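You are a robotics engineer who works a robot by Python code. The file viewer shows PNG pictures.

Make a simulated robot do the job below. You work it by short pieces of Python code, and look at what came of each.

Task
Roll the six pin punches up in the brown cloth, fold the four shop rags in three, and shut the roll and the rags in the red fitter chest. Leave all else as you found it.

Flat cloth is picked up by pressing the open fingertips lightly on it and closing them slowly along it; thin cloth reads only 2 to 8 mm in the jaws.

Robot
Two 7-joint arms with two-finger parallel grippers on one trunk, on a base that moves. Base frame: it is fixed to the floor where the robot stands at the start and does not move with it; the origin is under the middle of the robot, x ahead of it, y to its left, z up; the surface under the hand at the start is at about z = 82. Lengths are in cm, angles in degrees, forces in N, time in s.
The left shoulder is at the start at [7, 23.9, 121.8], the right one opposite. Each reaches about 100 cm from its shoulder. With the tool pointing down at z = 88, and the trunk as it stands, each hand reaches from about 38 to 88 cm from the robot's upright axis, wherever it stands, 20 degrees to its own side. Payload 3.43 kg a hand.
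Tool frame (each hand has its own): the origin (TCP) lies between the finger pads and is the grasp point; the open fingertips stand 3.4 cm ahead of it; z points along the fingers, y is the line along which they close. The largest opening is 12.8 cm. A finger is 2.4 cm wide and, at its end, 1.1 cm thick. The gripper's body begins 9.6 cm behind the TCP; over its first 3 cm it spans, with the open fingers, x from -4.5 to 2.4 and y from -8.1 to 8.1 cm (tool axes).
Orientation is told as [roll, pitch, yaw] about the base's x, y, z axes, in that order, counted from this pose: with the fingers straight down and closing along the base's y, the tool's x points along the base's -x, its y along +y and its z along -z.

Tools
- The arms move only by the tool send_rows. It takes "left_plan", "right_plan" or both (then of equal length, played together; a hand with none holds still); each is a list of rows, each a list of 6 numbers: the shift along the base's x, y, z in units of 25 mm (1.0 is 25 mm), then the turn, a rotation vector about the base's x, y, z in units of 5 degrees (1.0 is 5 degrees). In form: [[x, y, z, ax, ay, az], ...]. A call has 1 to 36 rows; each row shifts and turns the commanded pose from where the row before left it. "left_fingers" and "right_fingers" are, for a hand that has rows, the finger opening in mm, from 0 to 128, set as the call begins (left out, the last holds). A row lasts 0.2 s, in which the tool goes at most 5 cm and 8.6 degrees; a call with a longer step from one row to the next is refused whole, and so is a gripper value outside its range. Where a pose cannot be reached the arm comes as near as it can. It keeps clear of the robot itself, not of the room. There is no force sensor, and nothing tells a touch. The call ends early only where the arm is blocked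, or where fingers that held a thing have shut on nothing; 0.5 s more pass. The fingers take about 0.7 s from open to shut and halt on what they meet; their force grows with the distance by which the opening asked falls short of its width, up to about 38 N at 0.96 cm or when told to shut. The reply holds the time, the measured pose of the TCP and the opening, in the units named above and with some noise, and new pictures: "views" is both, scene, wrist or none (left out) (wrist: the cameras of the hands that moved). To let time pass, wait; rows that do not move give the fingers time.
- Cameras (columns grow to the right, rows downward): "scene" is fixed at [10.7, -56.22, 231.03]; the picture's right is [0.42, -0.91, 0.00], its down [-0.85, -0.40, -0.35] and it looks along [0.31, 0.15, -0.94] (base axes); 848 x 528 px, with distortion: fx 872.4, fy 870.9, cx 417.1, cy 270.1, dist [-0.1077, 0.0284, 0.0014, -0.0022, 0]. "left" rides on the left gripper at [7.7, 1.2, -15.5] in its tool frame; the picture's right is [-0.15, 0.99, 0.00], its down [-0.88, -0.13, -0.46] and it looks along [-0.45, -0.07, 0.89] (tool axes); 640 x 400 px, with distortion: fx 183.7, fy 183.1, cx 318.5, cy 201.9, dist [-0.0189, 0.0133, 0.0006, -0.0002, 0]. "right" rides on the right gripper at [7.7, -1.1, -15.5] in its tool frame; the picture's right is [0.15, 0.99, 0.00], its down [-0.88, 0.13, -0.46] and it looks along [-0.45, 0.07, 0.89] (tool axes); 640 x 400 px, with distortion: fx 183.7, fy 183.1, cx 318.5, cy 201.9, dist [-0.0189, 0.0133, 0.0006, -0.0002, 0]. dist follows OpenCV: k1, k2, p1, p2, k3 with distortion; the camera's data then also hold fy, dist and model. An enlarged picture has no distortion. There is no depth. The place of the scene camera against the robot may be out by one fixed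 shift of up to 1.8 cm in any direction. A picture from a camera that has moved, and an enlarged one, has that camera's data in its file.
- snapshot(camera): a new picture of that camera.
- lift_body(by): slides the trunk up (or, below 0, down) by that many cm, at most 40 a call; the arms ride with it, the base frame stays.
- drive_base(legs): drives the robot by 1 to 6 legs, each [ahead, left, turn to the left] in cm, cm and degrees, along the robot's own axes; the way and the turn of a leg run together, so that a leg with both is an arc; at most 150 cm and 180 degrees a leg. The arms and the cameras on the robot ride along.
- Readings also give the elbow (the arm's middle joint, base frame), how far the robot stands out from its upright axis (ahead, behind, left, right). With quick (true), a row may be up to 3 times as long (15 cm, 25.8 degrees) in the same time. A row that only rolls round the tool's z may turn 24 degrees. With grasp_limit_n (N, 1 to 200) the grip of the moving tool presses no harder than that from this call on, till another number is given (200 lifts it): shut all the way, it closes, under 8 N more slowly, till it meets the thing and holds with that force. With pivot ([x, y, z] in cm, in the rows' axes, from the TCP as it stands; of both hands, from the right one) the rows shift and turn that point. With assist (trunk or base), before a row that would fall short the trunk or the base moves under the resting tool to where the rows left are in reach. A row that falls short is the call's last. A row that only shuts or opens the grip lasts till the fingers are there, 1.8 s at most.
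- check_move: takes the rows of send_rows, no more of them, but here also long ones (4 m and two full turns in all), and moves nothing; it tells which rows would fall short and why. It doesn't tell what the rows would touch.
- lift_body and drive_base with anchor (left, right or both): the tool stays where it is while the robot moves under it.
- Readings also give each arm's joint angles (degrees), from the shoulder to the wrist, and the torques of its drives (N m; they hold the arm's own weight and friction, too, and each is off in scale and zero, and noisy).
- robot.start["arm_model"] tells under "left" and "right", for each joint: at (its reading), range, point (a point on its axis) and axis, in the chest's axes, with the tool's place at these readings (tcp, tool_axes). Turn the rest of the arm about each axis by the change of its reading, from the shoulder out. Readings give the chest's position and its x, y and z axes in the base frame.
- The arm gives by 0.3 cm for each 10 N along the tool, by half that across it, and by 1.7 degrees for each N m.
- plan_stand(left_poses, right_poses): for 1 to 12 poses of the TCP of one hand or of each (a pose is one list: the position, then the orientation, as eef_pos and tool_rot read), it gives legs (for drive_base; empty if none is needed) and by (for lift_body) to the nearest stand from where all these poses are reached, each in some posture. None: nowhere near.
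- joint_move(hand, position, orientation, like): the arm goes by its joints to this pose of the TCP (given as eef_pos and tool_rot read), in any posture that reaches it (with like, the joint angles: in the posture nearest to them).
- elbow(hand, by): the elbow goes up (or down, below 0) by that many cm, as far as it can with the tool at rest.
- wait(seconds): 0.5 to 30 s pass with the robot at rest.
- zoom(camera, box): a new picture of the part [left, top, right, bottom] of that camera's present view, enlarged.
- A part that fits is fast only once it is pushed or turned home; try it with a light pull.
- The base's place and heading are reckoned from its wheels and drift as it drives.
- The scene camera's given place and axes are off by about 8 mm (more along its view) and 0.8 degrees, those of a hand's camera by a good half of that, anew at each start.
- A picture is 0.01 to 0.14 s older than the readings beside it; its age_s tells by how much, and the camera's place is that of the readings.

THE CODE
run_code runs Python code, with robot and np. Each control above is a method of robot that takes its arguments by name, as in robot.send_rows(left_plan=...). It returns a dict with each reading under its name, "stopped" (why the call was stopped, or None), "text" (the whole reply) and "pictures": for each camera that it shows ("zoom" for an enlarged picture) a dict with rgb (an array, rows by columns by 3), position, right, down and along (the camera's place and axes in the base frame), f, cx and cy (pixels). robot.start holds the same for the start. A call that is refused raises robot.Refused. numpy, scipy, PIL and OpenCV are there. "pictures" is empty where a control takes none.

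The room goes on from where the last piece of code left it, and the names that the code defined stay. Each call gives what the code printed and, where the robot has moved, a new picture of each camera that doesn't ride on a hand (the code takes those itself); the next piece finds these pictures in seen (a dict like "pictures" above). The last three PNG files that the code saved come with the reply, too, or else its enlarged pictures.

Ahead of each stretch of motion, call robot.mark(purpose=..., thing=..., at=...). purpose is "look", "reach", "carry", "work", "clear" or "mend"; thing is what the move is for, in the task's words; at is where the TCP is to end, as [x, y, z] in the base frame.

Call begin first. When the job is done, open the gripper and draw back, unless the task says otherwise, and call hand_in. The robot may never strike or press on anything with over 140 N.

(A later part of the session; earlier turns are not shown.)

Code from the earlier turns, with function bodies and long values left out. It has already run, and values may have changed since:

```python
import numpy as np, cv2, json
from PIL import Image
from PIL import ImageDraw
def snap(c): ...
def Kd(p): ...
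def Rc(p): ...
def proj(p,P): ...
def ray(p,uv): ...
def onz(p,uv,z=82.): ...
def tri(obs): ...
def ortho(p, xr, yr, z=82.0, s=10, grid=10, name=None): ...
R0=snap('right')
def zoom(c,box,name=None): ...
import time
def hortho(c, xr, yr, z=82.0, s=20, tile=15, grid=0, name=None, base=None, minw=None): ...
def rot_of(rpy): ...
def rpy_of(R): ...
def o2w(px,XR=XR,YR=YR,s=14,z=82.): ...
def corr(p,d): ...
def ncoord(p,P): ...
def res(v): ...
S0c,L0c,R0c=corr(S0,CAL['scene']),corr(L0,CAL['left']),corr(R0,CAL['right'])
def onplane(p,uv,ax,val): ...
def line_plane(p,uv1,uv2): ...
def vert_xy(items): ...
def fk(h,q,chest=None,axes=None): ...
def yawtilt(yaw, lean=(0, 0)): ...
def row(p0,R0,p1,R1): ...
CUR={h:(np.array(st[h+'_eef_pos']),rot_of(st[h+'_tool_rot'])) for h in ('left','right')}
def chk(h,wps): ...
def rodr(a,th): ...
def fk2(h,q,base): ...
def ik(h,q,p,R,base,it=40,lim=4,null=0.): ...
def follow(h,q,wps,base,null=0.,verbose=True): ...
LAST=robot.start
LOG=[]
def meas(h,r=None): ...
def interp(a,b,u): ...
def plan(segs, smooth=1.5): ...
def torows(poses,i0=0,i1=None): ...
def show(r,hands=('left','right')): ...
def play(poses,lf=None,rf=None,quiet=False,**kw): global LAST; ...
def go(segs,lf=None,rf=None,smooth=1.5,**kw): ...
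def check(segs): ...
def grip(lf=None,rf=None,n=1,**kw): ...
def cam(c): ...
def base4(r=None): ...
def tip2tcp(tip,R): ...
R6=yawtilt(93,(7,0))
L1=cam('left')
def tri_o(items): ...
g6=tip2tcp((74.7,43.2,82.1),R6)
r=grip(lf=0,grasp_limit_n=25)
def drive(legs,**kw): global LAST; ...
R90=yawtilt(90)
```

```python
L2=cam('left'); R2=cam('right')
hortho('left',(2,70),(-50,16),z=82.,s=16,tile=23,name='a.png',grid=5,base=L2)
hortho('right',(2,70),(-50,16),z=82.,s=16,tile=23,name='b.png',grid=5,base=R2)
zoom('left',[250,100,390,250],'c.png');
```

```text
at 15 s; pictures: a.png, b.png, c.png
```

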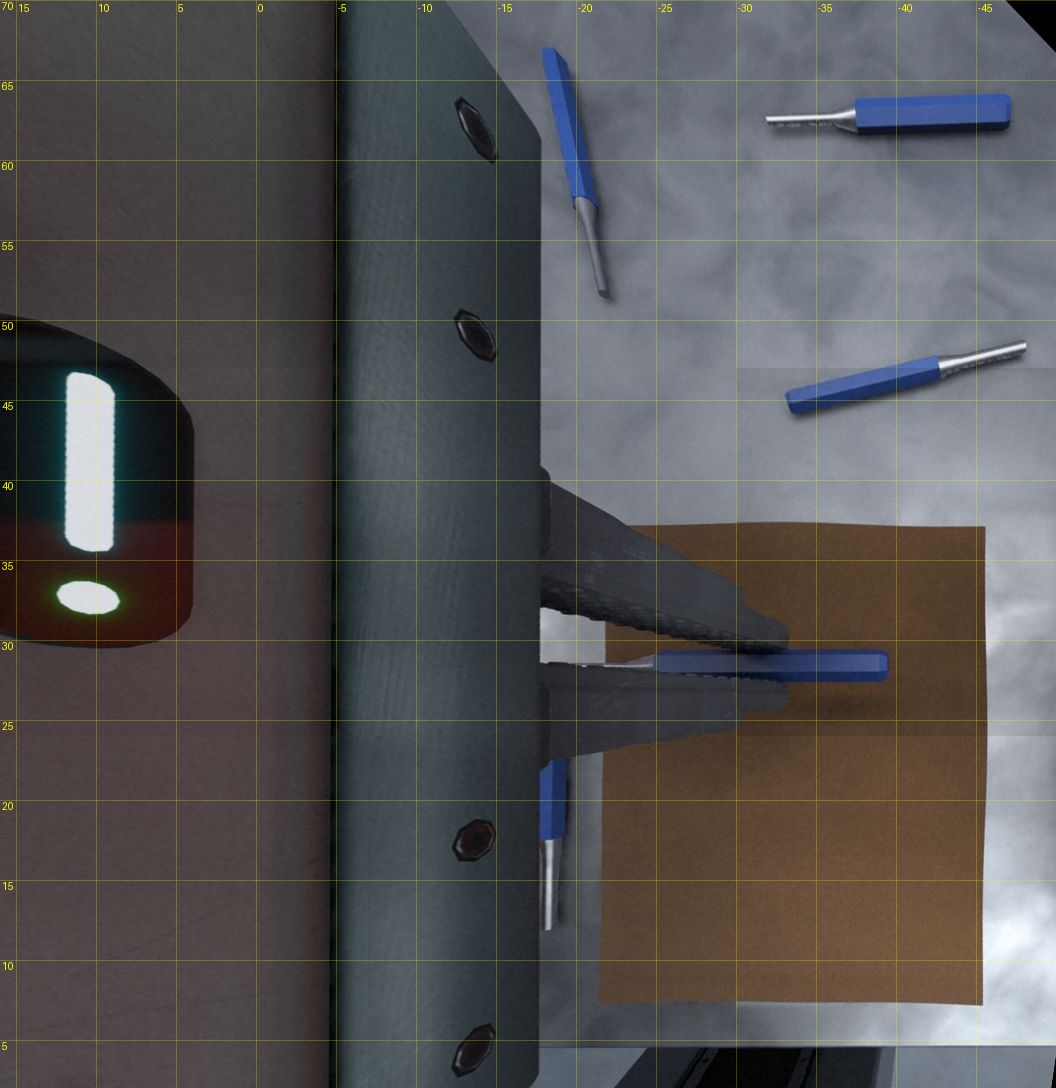

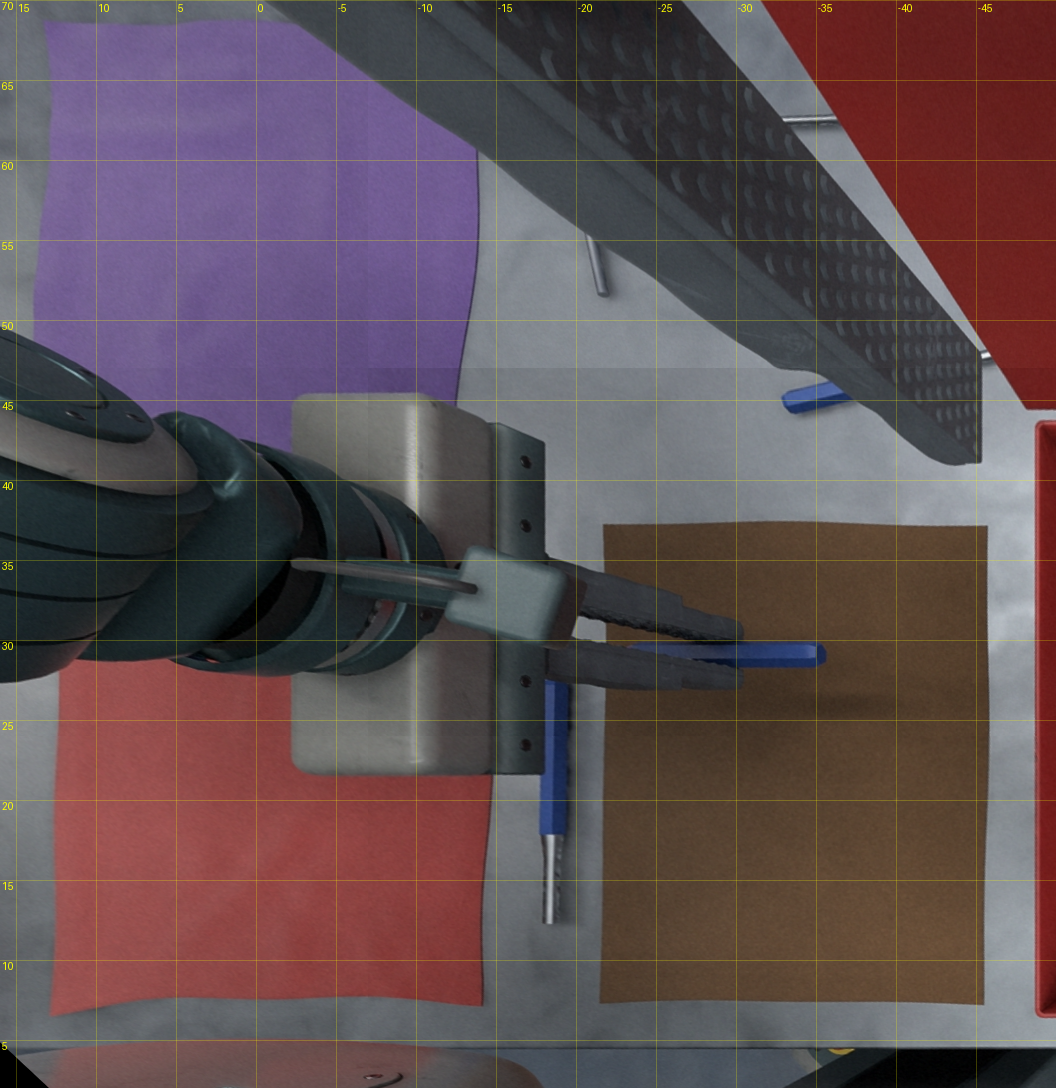

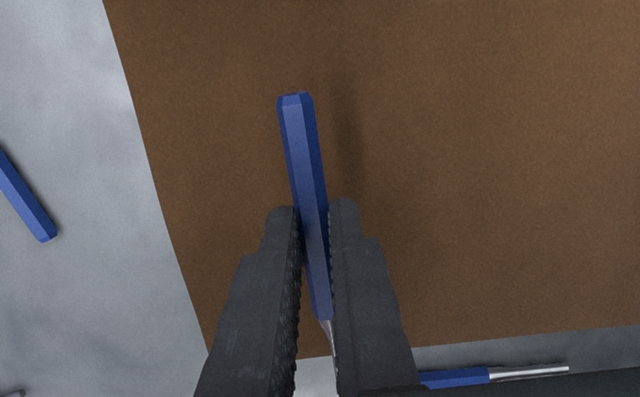

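```python
def find_rod(c,p,near,z=82.45,rad=9,s=25):
    xr=(near[0]-rad,near[0]+rad); yr=(near[1]-rad,near[1]+rad)
    im=hortho(c,xr,yr,z=z,s=s,tile=2*rad+1,base=p).astype(float)
    m=((im[...,2]>im[...,0]*1.55)&(im[...,2]>im[...,1]*1.25)&(im[...,2]>45)&(im[...,1]>im[...,0]*1.05)).astype(np.uint8)
    m=cv2.morphologyEx(m,cv2.MORPH_OPEN,np.ones((3,3)))
    n,lab,stt,cen=cv2.connectedComponentsWithStats(m); k=1+np.argmax(stt[1:,4]); ii,jj=np.nonzero(lab==k)
    P=np.c_[xr[1]-ii/s,yr[1]-jj/s]; c0=P.mean(0); d=np.linalg.svd(P-c0,full_matrices=False)[2][0]
    t=(P-c0)@d; return c0,np.degrees(np.arctan2(d[1],d[0]))%180,np.ptp(t),len(P)/s/s/np.ptp(t)
for nm,near in (('P1',(45.7,-38)),('P2',(62.5,-42)),('P3',(61.5,-19.5))): print(nm,find_rod('left',L2,near),find_rod('scene',cam('scene'),near))
print('P5',find_rod('scene',cam('scene'),(72.4,24.5)))
YC=-33.55
pl=np.array([27.9,YC-1.5,85.75])
robot.mark(purpose='carry',thing='pin punch',at=[float(x) for x in pl])
r=go([dict(left=(pl+[0,0,2],R90),v=3.5),dict(left=(pl,R90),v=1.2)]); print(r['left_joint torques'])
robot.mark(purpose='clear',thing='pin punch',at=[float(x) for x in pl])
grip(lf=24)
zoom('left',[250,100,390,250],'c.png');
```

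```text
P1 (array([ 45.59, -38.03]), np.float64(103.49828309936092), np.float64(9.670983518825665), np.float64(1.5665831681450009)) (array([ 45.8 , -38.29]), np.float64(103.43783995721195), np.float64(9.506903887946919), np.float64(1.3857718722393755))
P2 (array([ 62.54, -42.29]), np.float64(91.98252624162916), np.float64(9.681124725600224), np.float64(1.8229286885781584)) (array([ 62.54, -42.61]), np.float64(91.89216714342608), np.float64(9.58948252943651), np.float64(1.3020932007197388))
P3 (array([ 61.56, -19.89]), np.float64(13.144653490193633), np.float64(10.394329467634547), np.float64(1.3858325392564377)) (array([ 61.59, -20.14]), np.float64(12.223472183173186), np.float64(9.687852907962963), np.float64(1.3559247982804137))
P5 (array([72.3 , 24.92]), np.float64(87.69857339956236), np.float64(9.758741543673327), np.float64(1.297708310372271))
left [ 27.86 -35.05  85.74] [ 0.2  0.  90.1] gap 1.31 dev [-0.04  0.   -0.01] 0.2 q [  87   -6 -109  124 -104   76   42] elb [47.1, -8.6, 118.3]
t 16.9 stopped None base [-1.85, -25.19, 0.1] chest z 121.66 {"left joints allow a turn about the tool's z of": [220.0, -140.0]}
[20.65, 0.13, 9.2, 1.78, -0.03, 0.01, -0.08]
left [ 27.93 -35.    85.76] [ 0.2  0.  90.2] gap 2.41 dev [0.03 0.05 0.01] 0.3 q [  87   -6 -109  124 -104   76   42] elb [47.1, -8.5, 118.3]
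t 17.5 stopped None base [-1.85, -25.19, 0.1] chest z 121.66 {"left joints allow a turn about the tool's z of": [220.0, -140.0]}
at 18 s; pictures: scene, c.png
```

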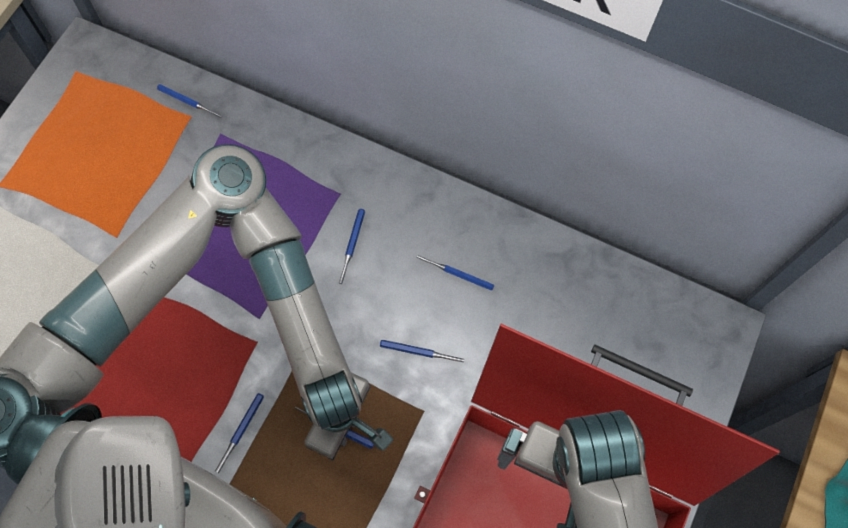

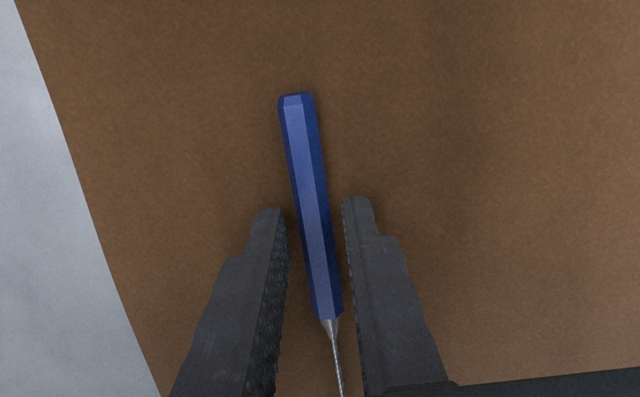

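```python
ZG=85.55
def pick_rod(xy,yaw,via=(),lf=26,lean=(0,0),h=4.):
    R=yawtilt(yaw,lean); g=tip2tcp((xy[0],xy[1],ZG-3.4),R); p0,R0_=CUR['left']
    robot.mark(purpose='reach',thing='pin punch',at=[float(x) for x in g])
    go([dict(left=(p0+[0,0,3.5],R0_),v=2.5)]+[dict(left=w) for w in via]+[dict(left=(g+[0,0,h],R)),dict(left=(g+[0,0,1.2],R),v=2.2),dict(left=(g,R),v=1.2)],lf=lf,quiet=True)
    r=grip(lf=0); return r
def put_rod(p,via=(),lf=20,R=None,rel=True):
    R=R90 if R is None else R; p=np.array(p,float); p0,R0_=CUR['left']
    robot.mark(purpose='carry',thing='pin punch',at=[float(x) for x in p])
    go([dict(left=(p0+[0,0,4.5],R0_),v=3)]+[dict(left=w) for w in via]+[dict(left=(p+[0,0,3.5],R)),dict(left=(p+[0,0,1.2],R),v=2),dict(left=(p,R),v=1.)])
    if rel:
        robot.mark(purpose='clear',thing='pin punch',at=[float(x) for x in p]); grip(lf=lf,quiet=True)
r=pick_rod((45.75,-38.55),103.5)
zoom('left',[250,100,390,250],'a.png')
assert 1.05<r['left_finger_gap']<1.5
put_rod((25.05,YC+1.5,85.75),lf=18)
zoom('left',[250,100,390,250],'c.png');
```

```text
left [ 45.71 -38.51  85.54] [  0.   -0.2 103.4] gap 1.31 dev [-0.04  0.04 -0.01] 0.2 q [  86   -2 -106   96  -96   75   23] elb [47.4, -5.9, 118.6]
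t 21.2 stopped None base [-1.85, -25.19, 0.1] chest z 122.07 {"left joints allow a turn about the tool's z of": [190.0, -150.0]}
left [ 25.01 -32.01  85.77] [ 0.2 -0.2 90.2] gap 1.31 dev [-0.04  0.04  0.02] 0.3 q [  86   -5 -110  131 -107   78   48] elb [47.1, -7.7, 117.4]
t 23.7 stopped None base [-1.85, -25.19, 0.1] chest z 121.81 {"left joints allow a turn about the tool's z of": [230.0, -140.0]}
at 24 s; pictures: scene, a.png, c.png
```

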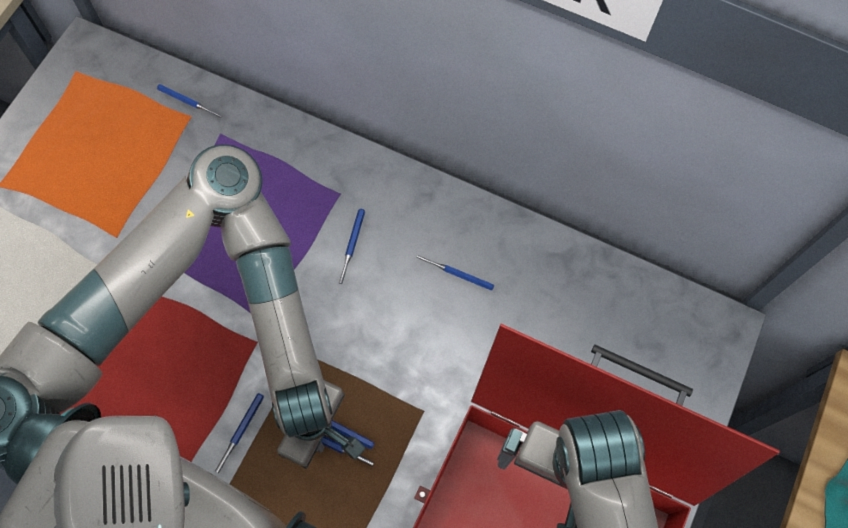

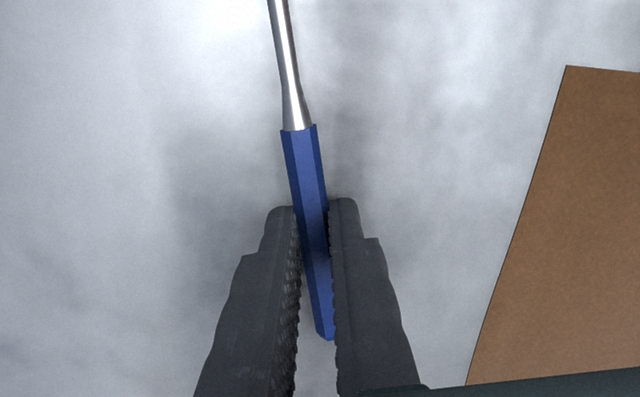

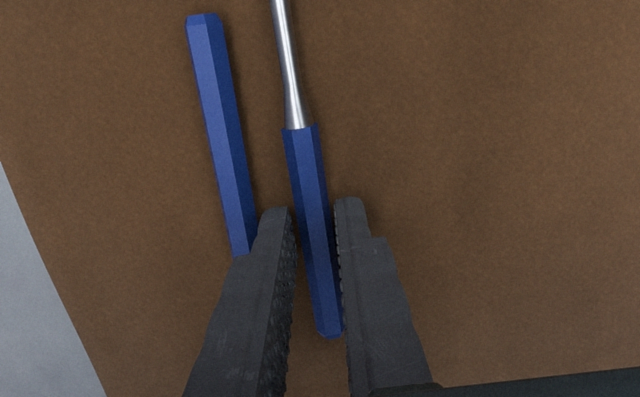

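```python
r=pick_rod((62.55,-41.8),91.9,via=[((46,-35,90.5),R90)])
assert 1.05<r['left_finger_gap']<1.5
put_rod((26.5,YC-1.5,86.75),via=[((48,-36,91),R90)],rel=False)
zoom('left',[250,100,390,250],'a.png')
L3=cam('left'); hortho('left',(18,36),(-46,-22),z=82.6,s=40,tile=24,name='b.png',grid=1,base=L3);
```

```text
left [ 62.5  -41.81  85.48] [ 0.1  0.1 92.1] gap 1.31 dev [-0.05 -0.01 -0.07] 0.2 q [  83  -12 -103   54  -88   77  -22] elb [45.9, -12.9, 116.9]
t 28.8 stopped None base [-1.85, -25.19, 0.1] chest z 122.33 {"left joints allow a turn about the tool's z of": [150.0, -190.0]}
left [ 26.42 -35.03  86.85] [-0.1 -0.1 90.3] gap 1.31 dev [-0.08  0.02  0.1 ] 0.3 q [  88   -7 -109  126 -103   76   45] elb [46.9, -9.7, 119.4]
t 32.1 stopped None base [-1.85, -25.19, 0.1] chest z 122.05 {"left joints allow a turn about the tool's z of": [220.0, -140.0]}
at 32 s; pictures: scene, a.png, b.png
```

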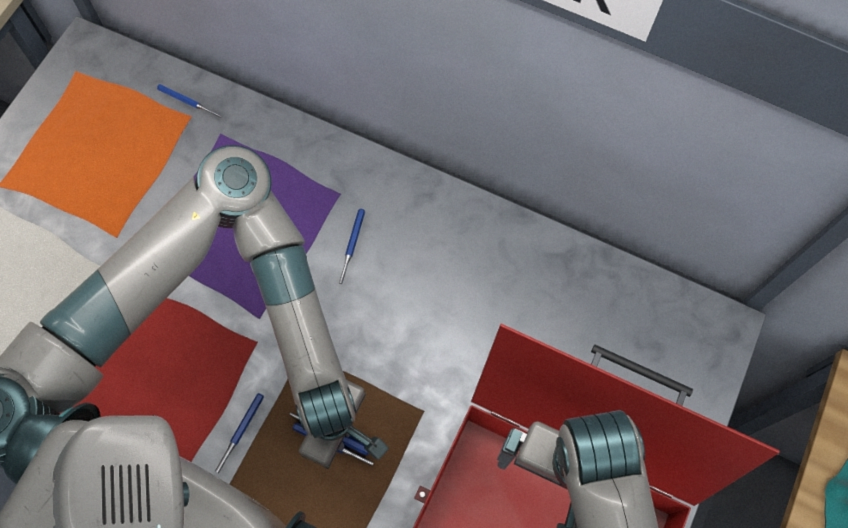

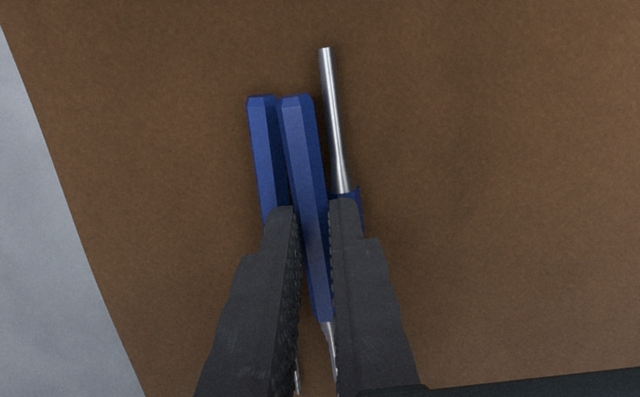

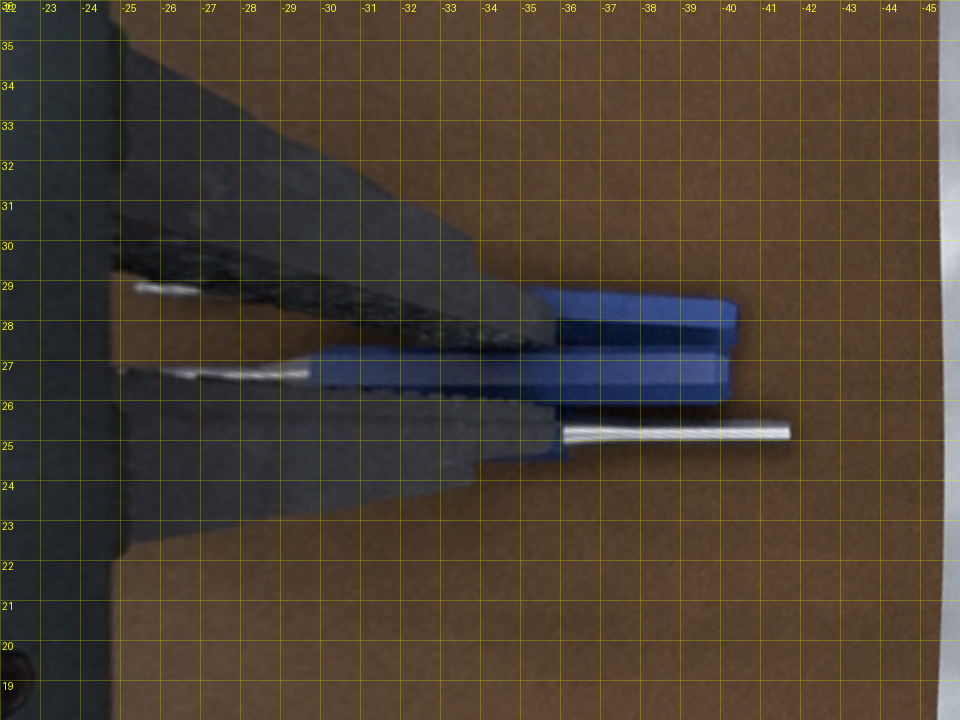

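```python
robot.mark(purpose='clear',thing='pin punch',at=[26.5,YC-1.5,86.75]); grip(lf=19,quiet=True)
zoom('left',[250,100,390,250],'a.png')
r=pick_rod((72.33,24.7),87.7,lean=(4,0),lf=25)
assert 1.05<r['left_finger_gap']<1.5
zoom('left',[250,100,390,250],'b.png')
Zs=zoom('scene',[260,380,420,480],'c.png')
```

```text
left [72.06 24.81 85.58] [-3.9 -0.4 87.9] gap 1.31 dev [-0.03  0.11  0.04] 0.3 q [  88   44 -111   54  -78   67  -84] elb [37.9, 26.1, 119.6]
t 39.3 stopped None base [-1.85, -25.19, 0.1] chest z 122.04 {"left joints allow a turn about the tool's z of": [80.0, -260.0]}
at 39 s; pictures: scene, a.png, b.png, c.png
```

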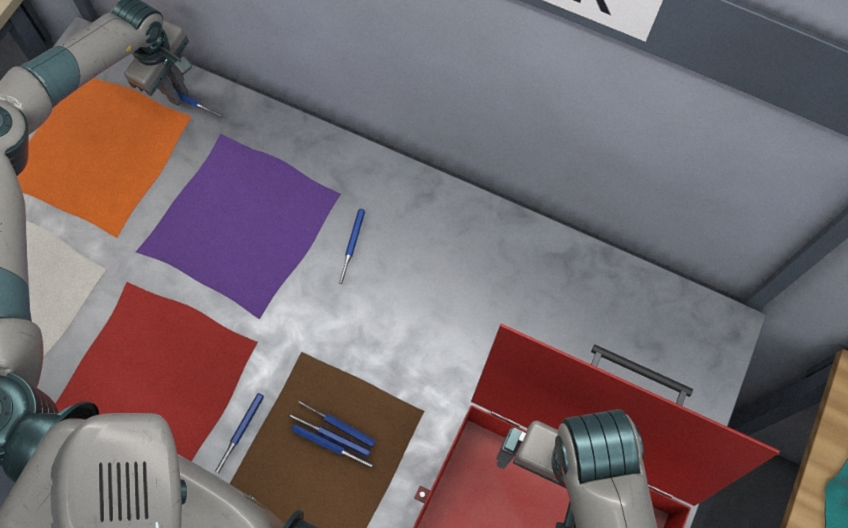

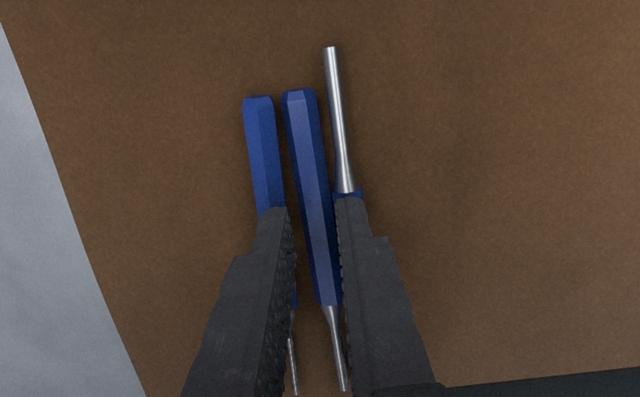

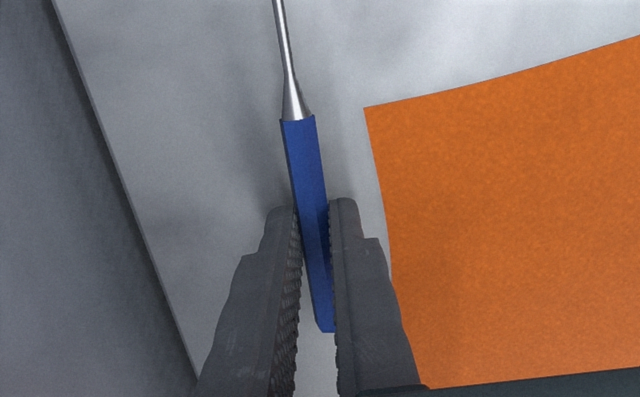

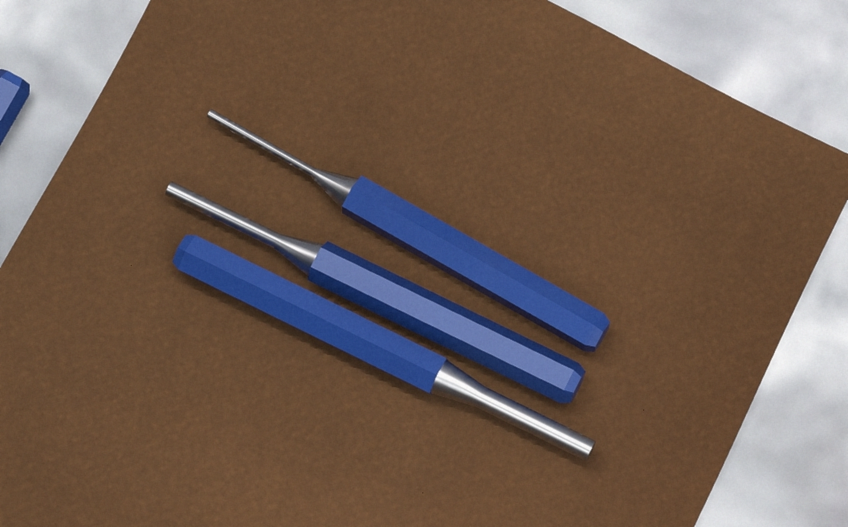

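```python
DR=np.array([0.0,0.27,0])   # present frame minus scene frame
def scam():
    p=cam('scene'); p['position']=p['position']+DR; return p
S1=scam(); hortho('scene',(18,40),(-48,-14),z=82.7,s=40,tile=20,name='a.png',grid=1,base=S1);
```

```text
at 39 s; pictures: a.png
```

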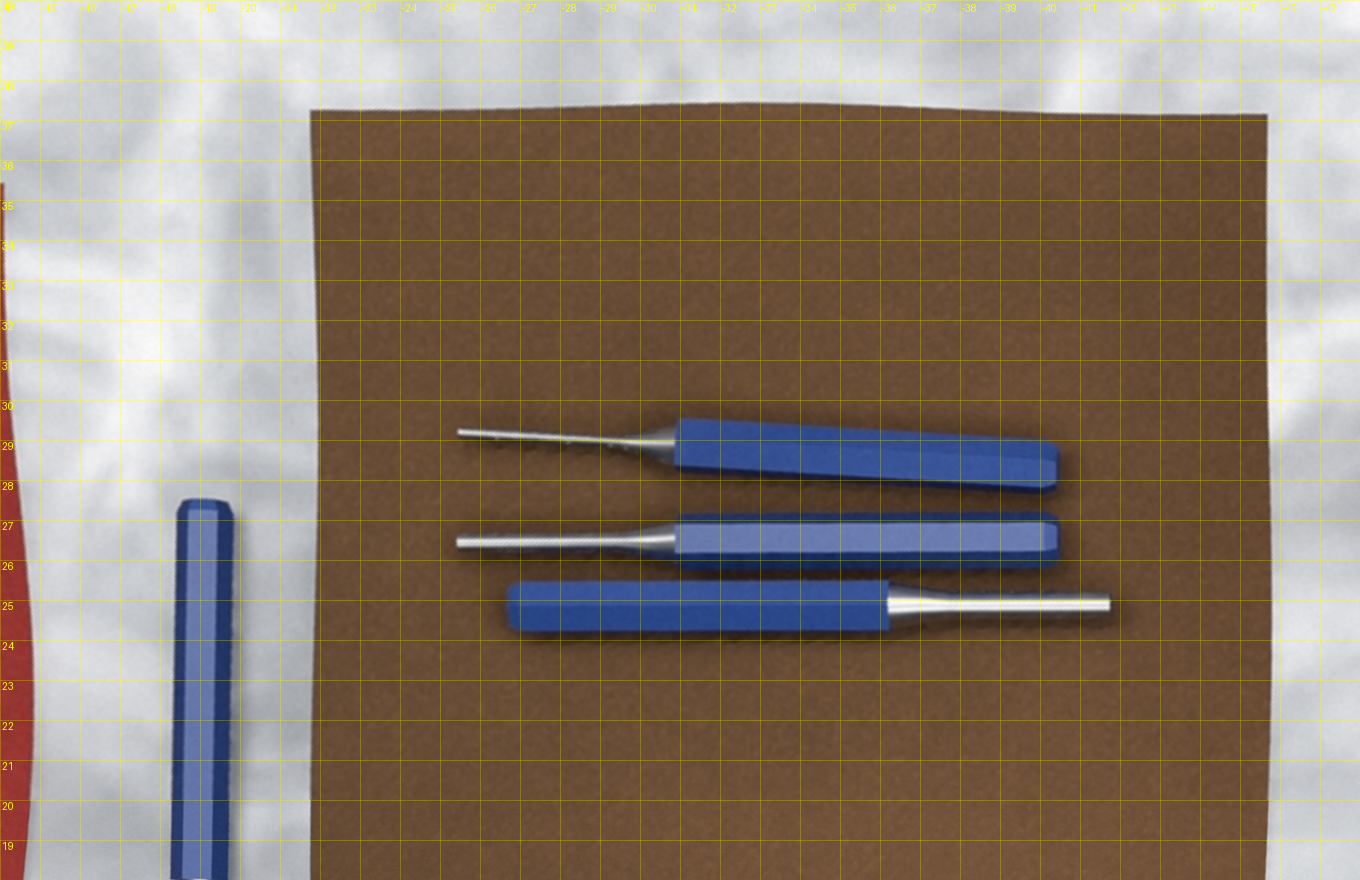

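```python
put_rod((27.65,-32.6,86.8),R=yawtilt(88.5),lf=18)
zoom('left',[250,100,390,250],'a.png')
print(find_rod('scene',S1,(61.5,-19.5)))
```

```text
left [ 27.52 -32.63  86.92] [-0.2 -0.3 88.3] gap 1.31 dev [-0.13 -0.03  0.12] 0.4 q [  88   -4 -110  128 -104   76   42] elb [47.4, -7.0, 119.8]
t 44.8 stopped None base [-1.85, -25.19, 0.1] chest z 122.36 {"left joints allow a turn about the tool's z of": [220.0, -140.0]}
(array([ 61.6 , -19.87]), np.float64(12.245657558587595), np.float64(9.688196406221323), np.float64(1.354225229329055))
at 45 s; pictures: scene, a.png
```

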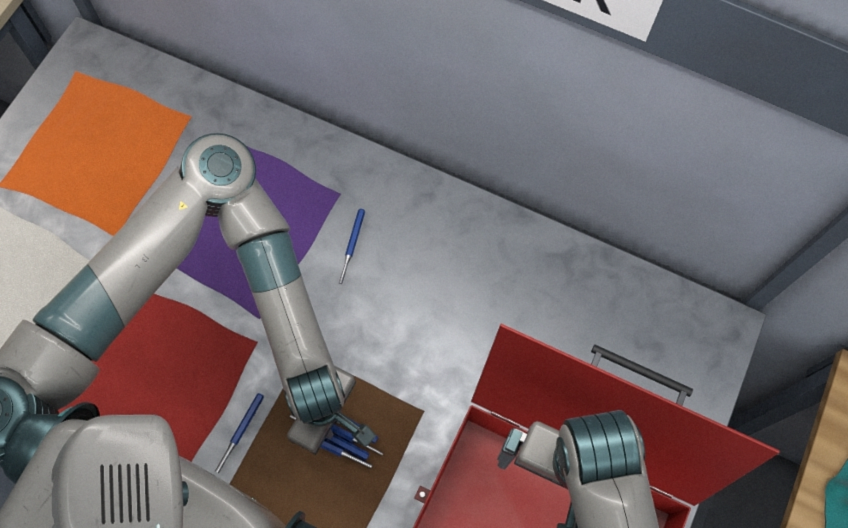

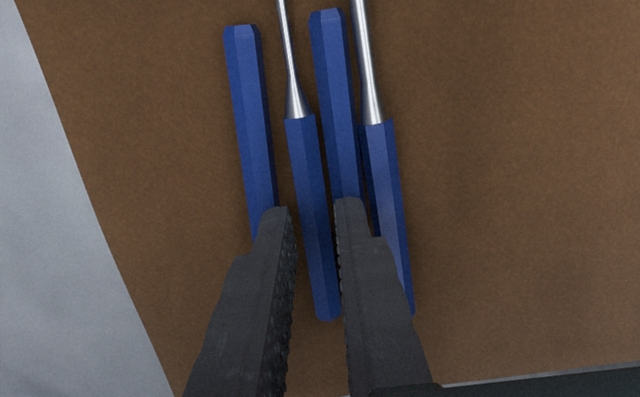

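```python
r=pick_rod((61.1,-19.98),192.2,via=[((45,-26,90.5),yawtilt(140))])
assert 1.05<r['left_finger_gap']<1.5
S1=scam(); hortho('scene',(18,40),(-48,-14),z=82.7,s=40,tile=20,name='a.png',grid=1,base=S1);
```

```text
left [ 61.08 -19.87  85.66] [  -0.3   -0.2 -167.8] gap 1.31 dev [-0.02  0.11  0.11] 0.4 q [  87   18 -105   87  -92   74   82] elb [46.4, 9.3, 118.8]
t 50.5 stopped None base [-1.85, -25.19, 0.1] chest z 121.74 {"left joints allow a turn about the tool's z of": [250.0, -90.0]}
at 51 s; pictures: scene, a.png
```

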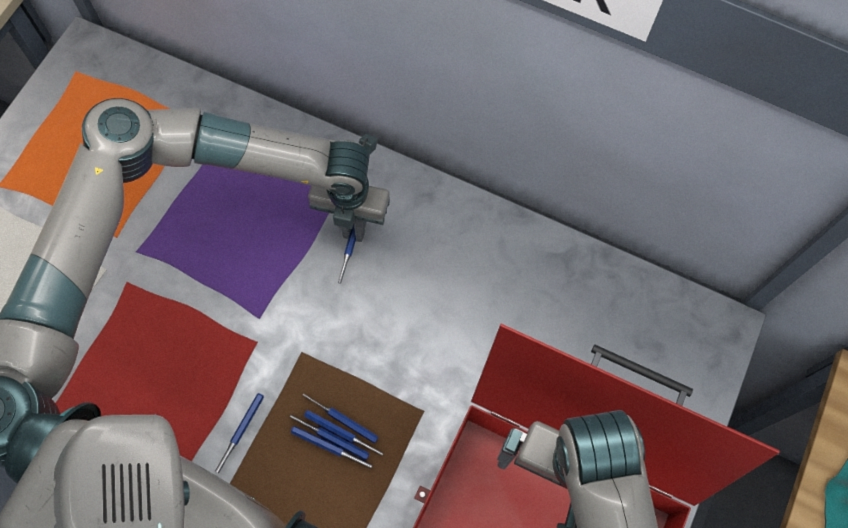

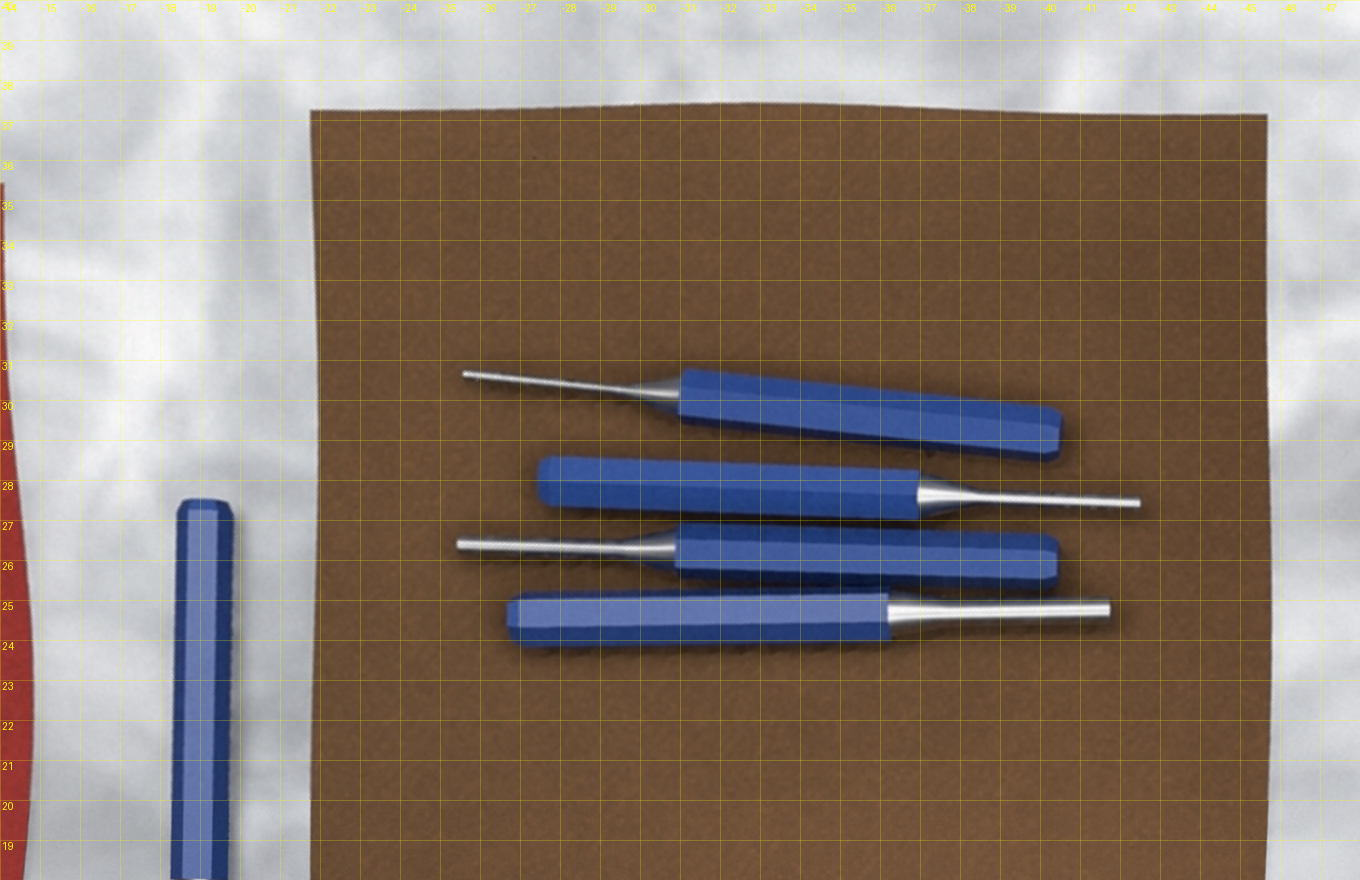

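```python
put_rod((27.05,-34.4,86.85),via=[((45,-26,91),yawtilt(140))],R=yawtilt(88.3),lf=18)
zoom('left',[250,100,390,250],'a.png');
```

```text
left [ 26.98 -34.27  87.  ] [-0.1 -0.2 88.4] gap 1.31 dev [-0.07  0.13  0.15] 0.2 q [  87   -6 -109  126 -104   77   43] elb [47.1, -8.6, 119.3]
t 54.7 stopped None base [-1.85, -25.19, 0.1] chest z 122.2 {"left joints allow a turn about the tool's z of": [220.0, -140.0]}
at 56 s; pictures: scene, a.png
```

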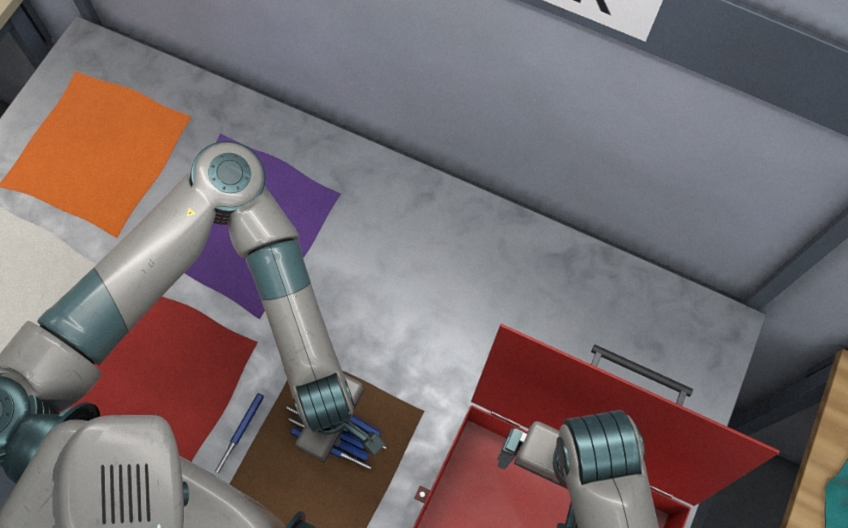

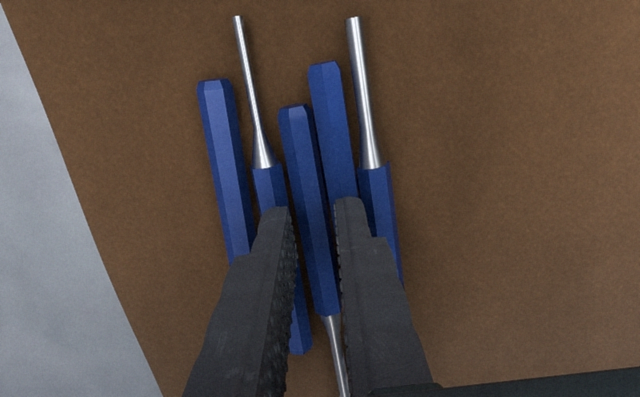

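```python
import matplotlib
```

```text
Traceback (most recent call last):
  File "code24", line 2, in <module>
    import matplotlib
ModuleNotFoundError: No module named 'matplotlib'
at 56 s; pictures: none, as the robot has not moved
```

```python
from scipy.ndimage import gaussian_filter1d
S1=scam()
def plot(curves,name,W=1400,H=260):
    I=Image.new('RGB',(W,H*len(curves)),'white');D=ImageDraw.Draw(I)
    for k,(x,y) in enumerate(curves):
        X=(x-x.min())/np.ptp(x)*(W-1); Y=H*k+H-10-(y-y.min())/np.ptp(y)*(H-20)
        for g in range(int(np.ceil(x.min())),int(x.max())+1):
            xx=(g-x.min())/np.ptp(x)*(W-1); D.line([(xx,H*k),(xx,H*k+H)],fill=(220,220,220)); D.text((xx,H*k),str(g),fill='black')
        D.line(list(zip(X,Y)),fill='blue')
    I.save(name)
cur=[]
for xr,yr in (((38,44),(20,46)),((66,72),(21,46))):
    im=np.mean([hortho('scene',xr,yr,z=82,s=40,tile=13,base=S1).astype(float) for _ in range(3)],0)
    f=(im[...,0]-im[...,2])/(im.sum(2)+1); hi=np.percentile(f,90); lo=np.percentile(f,10); g=np.clip(((f-lo)/(hi-lo)-.15)/.7,0,1)
    e=g.sum(0)/40; y=yr[1]-np.arange(len(e))/40
    cur+=[(y,e),(y[10:-10],gaussian_filter1d(e,5,order=1)[10:-10])]
plot(cur,'a.png')
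import importlib,shutil,os
print([ (m,importlib.util.find_spec(m) is not None) for m in ('numba','matplotlib')],shutil.which('gcc'),shutil.which('cc'),os.cpu_count())
```

```text
[('numba', False), ('matplotlib', False)] None None 2
at 56 s; pictures: a.png
```

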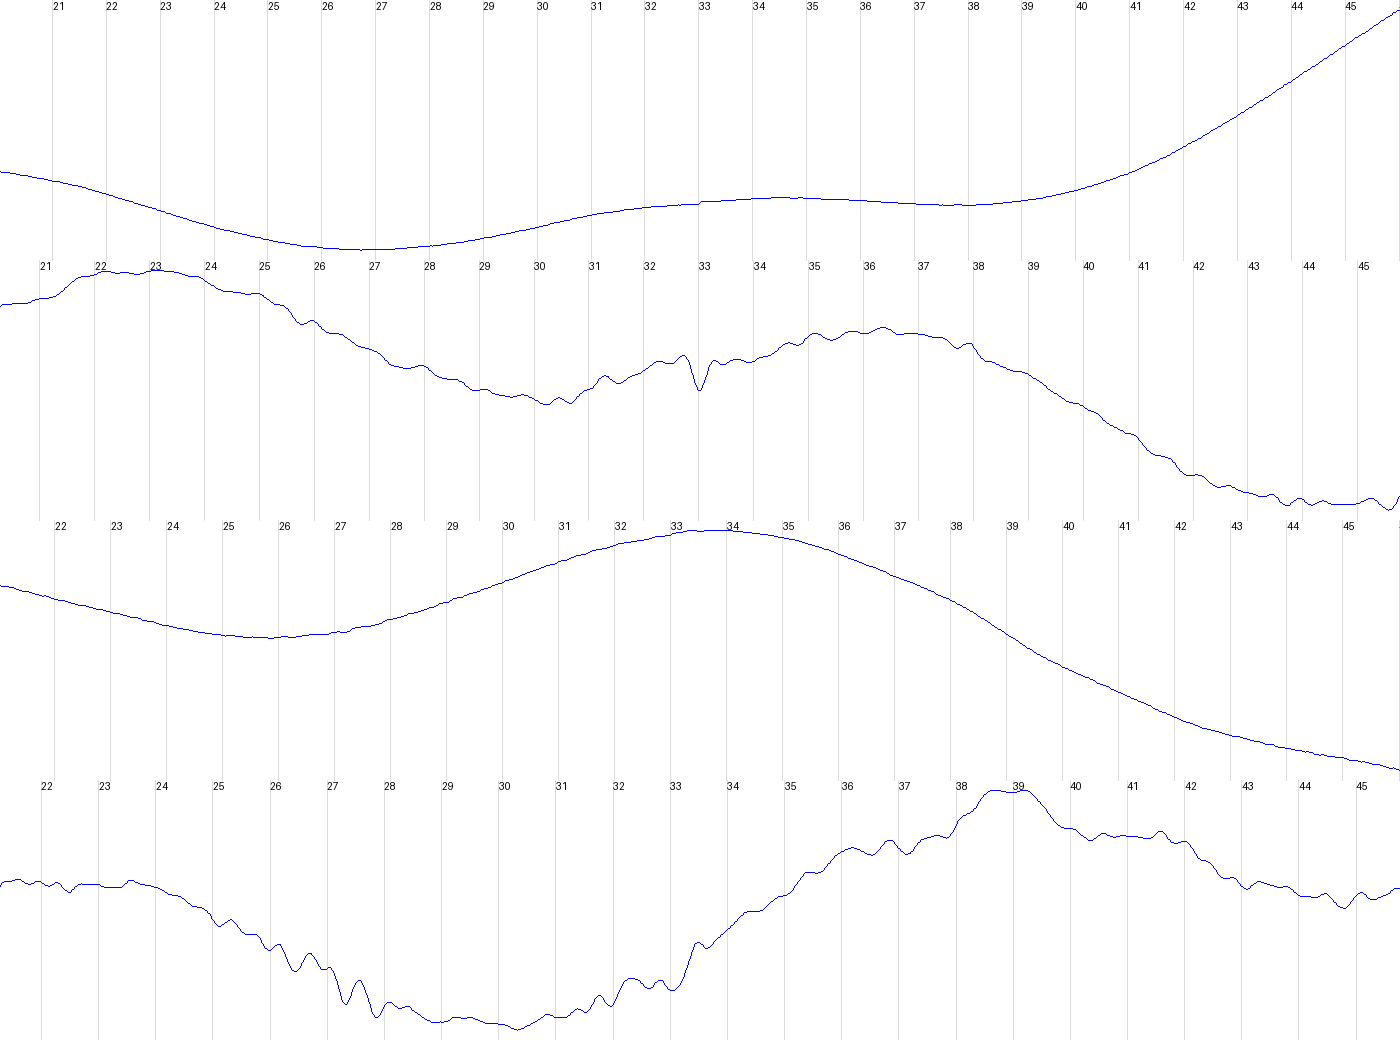

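```python
qL=np.array(LAST['left_joint angles'])
def rollpose(tipx,y,tipz,a,yaw=90):
    R=yawtilt(yaw,(a,0)); return tip2tcp((tipx,y,tipz),R),R
for bx,by in ((-18,-25),(-22,-25),(-22,-32),(-27,-28)):
    off=np.array([-1.85-bx,-25.19-by,0]); print('== base',bx,by)
    W=[((30,-26,95),yawtilt(60)),((22,-19,85.5),yawtilt(0)),((22,-32,90),R90),((36,-27,85.3),R90),((16,-27,85.3),R90),rollpose(24,-32,83,0),rollpose(23,-32,83,-50),rollpose(24,-32,83,0),rollpose(22,-32,83,55),rollpose(14,-32,83,-50),rollpose(14,-32,83,0),rollpose(12,-32,83,55)]
    check([dict(left=(np.array(p)+off,R)) for p,R in W])
    follow('left',qL,W[5:9],(bx+.4,by-.4,122),null=.2)
```

```text
== base -18 -25
left hand would fall short: row 12 (row 12: the arm would meet the robot's body; short by 2.4 cm and 27.0 degrees; the last pose is in reach with the trunk moved by 5.0 cm; with assist the robot looks for a place from which the rows are in reach)
[ 24.  -32.   86.4] q [  86.    5. -106.  113. -100.   76.   20.] err 0.0 0.0 elbow [ 32.  -1. 119.] wrist [ 24. -32. 110.]
[ 25.6  -32.    85.19] q [  75.    2. -101.   71.  -54.   94.  -24.] err 0.0 0.0 elbow [ 30.  -3. 110.] wrist [ 44. -32. 101.]
[ 24.  -32.   86.4] q [  87.    5. -107.  113. -100.   76.   20.] err 0.0 0.0 elbow [ 32.  -1. 119.] wrist [ 24. -32. 110.]
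[ 19.21 -32.    84.95] q [  87.  -19. -132.  130. -141.  106.   69.] err 1.4 7.5 elbow [ 29. -17. 118.] wrist [  3. -31. 101.]
== base -22 -25
left hand would fall short: row 12 (row 12: the arm would meet the robot's body; short by 1.6 cm and 17.0 degrees; the last pose is in reach with the trunk moved by 5.0 cm; with assist the robot looks for a place from which the rows are in reach)
[ 24.  -32.   86.4] q [  86.    6. -105.  107.  -98.   77.   13.] err 0.0 0.0 elbow [ 28.   0. 118.] wrist [ 24. -32. 110.]
[ 25.6  -32.    85.19] q [  75.   -1. -102.   60.  -53.   98.  -30.] err 0.0 0.0 elbow [ 26.  -5. 111.] wrist [ 44. -32. 101.]
[ 24.  -32.   86.4] q [  87.    6. -106.  107.  -97.   75.   13.] err 0.0 0.0 elbow [ 28.  -0. 119.] wrist [ 24. -32. 110.]
[ 19.21 -32.    84.95] q [  88.  -14. -131.  128. -145.  103.   63.] err 1.3 7.2 elbow [ 26. -14. 118.] wrist [  3. -31. 101.]
== base -22 -32
left hand would fall short: row 12 (row 12: the arm would meet the robot's body; short by 1.6 cm and 17.0 degrees; the last pose is in reach with the trunk moved by 5.0 cm; with assist the robot looks for a place from which the rows are in reach)
[ 24.  -32.   86.4] q [  87.   16. -106.  115. -100.   76.   11.] err 0.0 0.0 elbow [ 27.   0. 119.] wrist [ 24. -32. 110.]
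[ 25.6  -32.    85.19] q [  77.    8. -103.   69.  -53.   97.  -31.] err 0.0 0.0 elbow [ 27.  -5. 112.] wrist [ 44. -32. 101.]
[ 24.  -32.   86.4] q [  87.   15. -106.  115. -100.   76.   11.] err 0.0 0.0 elbow [ 27.   0. 119.] wrist [ 24. -32. 110.]
[ 19.21 -32.    84.95] q [  88.  -17. -142.  134. -145.  111.   77.] err 0.0 0.0 elbow [ 25. -23. 118.] wrist [ -0. -32.  98.]
== base -27 -28
every row is in reach
[ 24.  -32.   86.4] q [  86.   10. -104.  103.  -97.   76.    4.] err 0.0 0.0 elbow [ 23.   0. 118.] wrist [ 24. -32. 110.]
[ 25.6  -32.    85.19] q [  76.   -3. -103.   47.  -53.  104.  -40.] err 0.0 0.0 elbow [ 21.  -9. 111.] wrist [ 44. -32. 101.]
[ 24.  -32.   86.4] q [  88.   10. -106.  103.  -96.   75.    4.] err 0.0 0.0 elbow [ 23.   0. 119.] wrist [ 24. -32. 110.]
[ 19.21 -32.    84.95] q [  87.  -11. -134.  126. -149.  107.   61.] err 0.0 0.0 elbow [ 21. -15. 117.] wrist [ -0. -32.  98.]
at 56 s; pictures: scene
```

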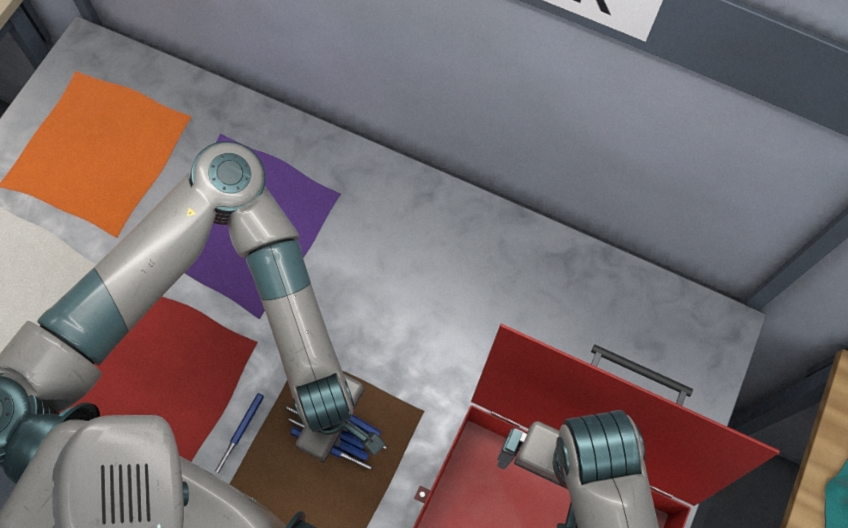

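```python
t0=time.time()
robot.mark(purpose='reach',thing='pin punch',at=[22.2,-19.0,85.55])
go([dict(left=(CUR['left'][0]+[0,0,3],CUR['left'][1]),v=2.5),dict(left=((27,-27,92),yawtilt(60)))],quiet=True)
drive([[-25,-5,0]],anchor='left'); print(time.time()-t0)
L4=cam('left'); S1=scam()
hortho('left',(2,42),(-50,-10),z=82.3,s=25,tile=20,name='a.png',grid=2,base=L4)
hortho('scene',(2,42),(-50,-10),z=82.3,s=25,tile=20,name='b.png',grid=2,base=S1);
```

```text
left [ 27.3  -26.78  92.06] [-0.1  0.1 60.3] gap 1.82 dev [0. 0. 0.] 0.0 q [  96   20 -108  107  -89   73  -34] elb [21.3, 5.3, 125.7]
right [  4.53 -72.03 122.7 ] [0.3 0.2 0.3] gap 12.8 dev [0. 0. 0.] 0.0 q [ 20 124   4 131 131 -86  35] elb [-24.8, -89.4, 146.4]
t 63.3 stopped None base [-26.78, -30.18, 0.5] chest z 122.26 {}
10.114180088043213
at 63 s; pictures: scene, a.png, b.png
```

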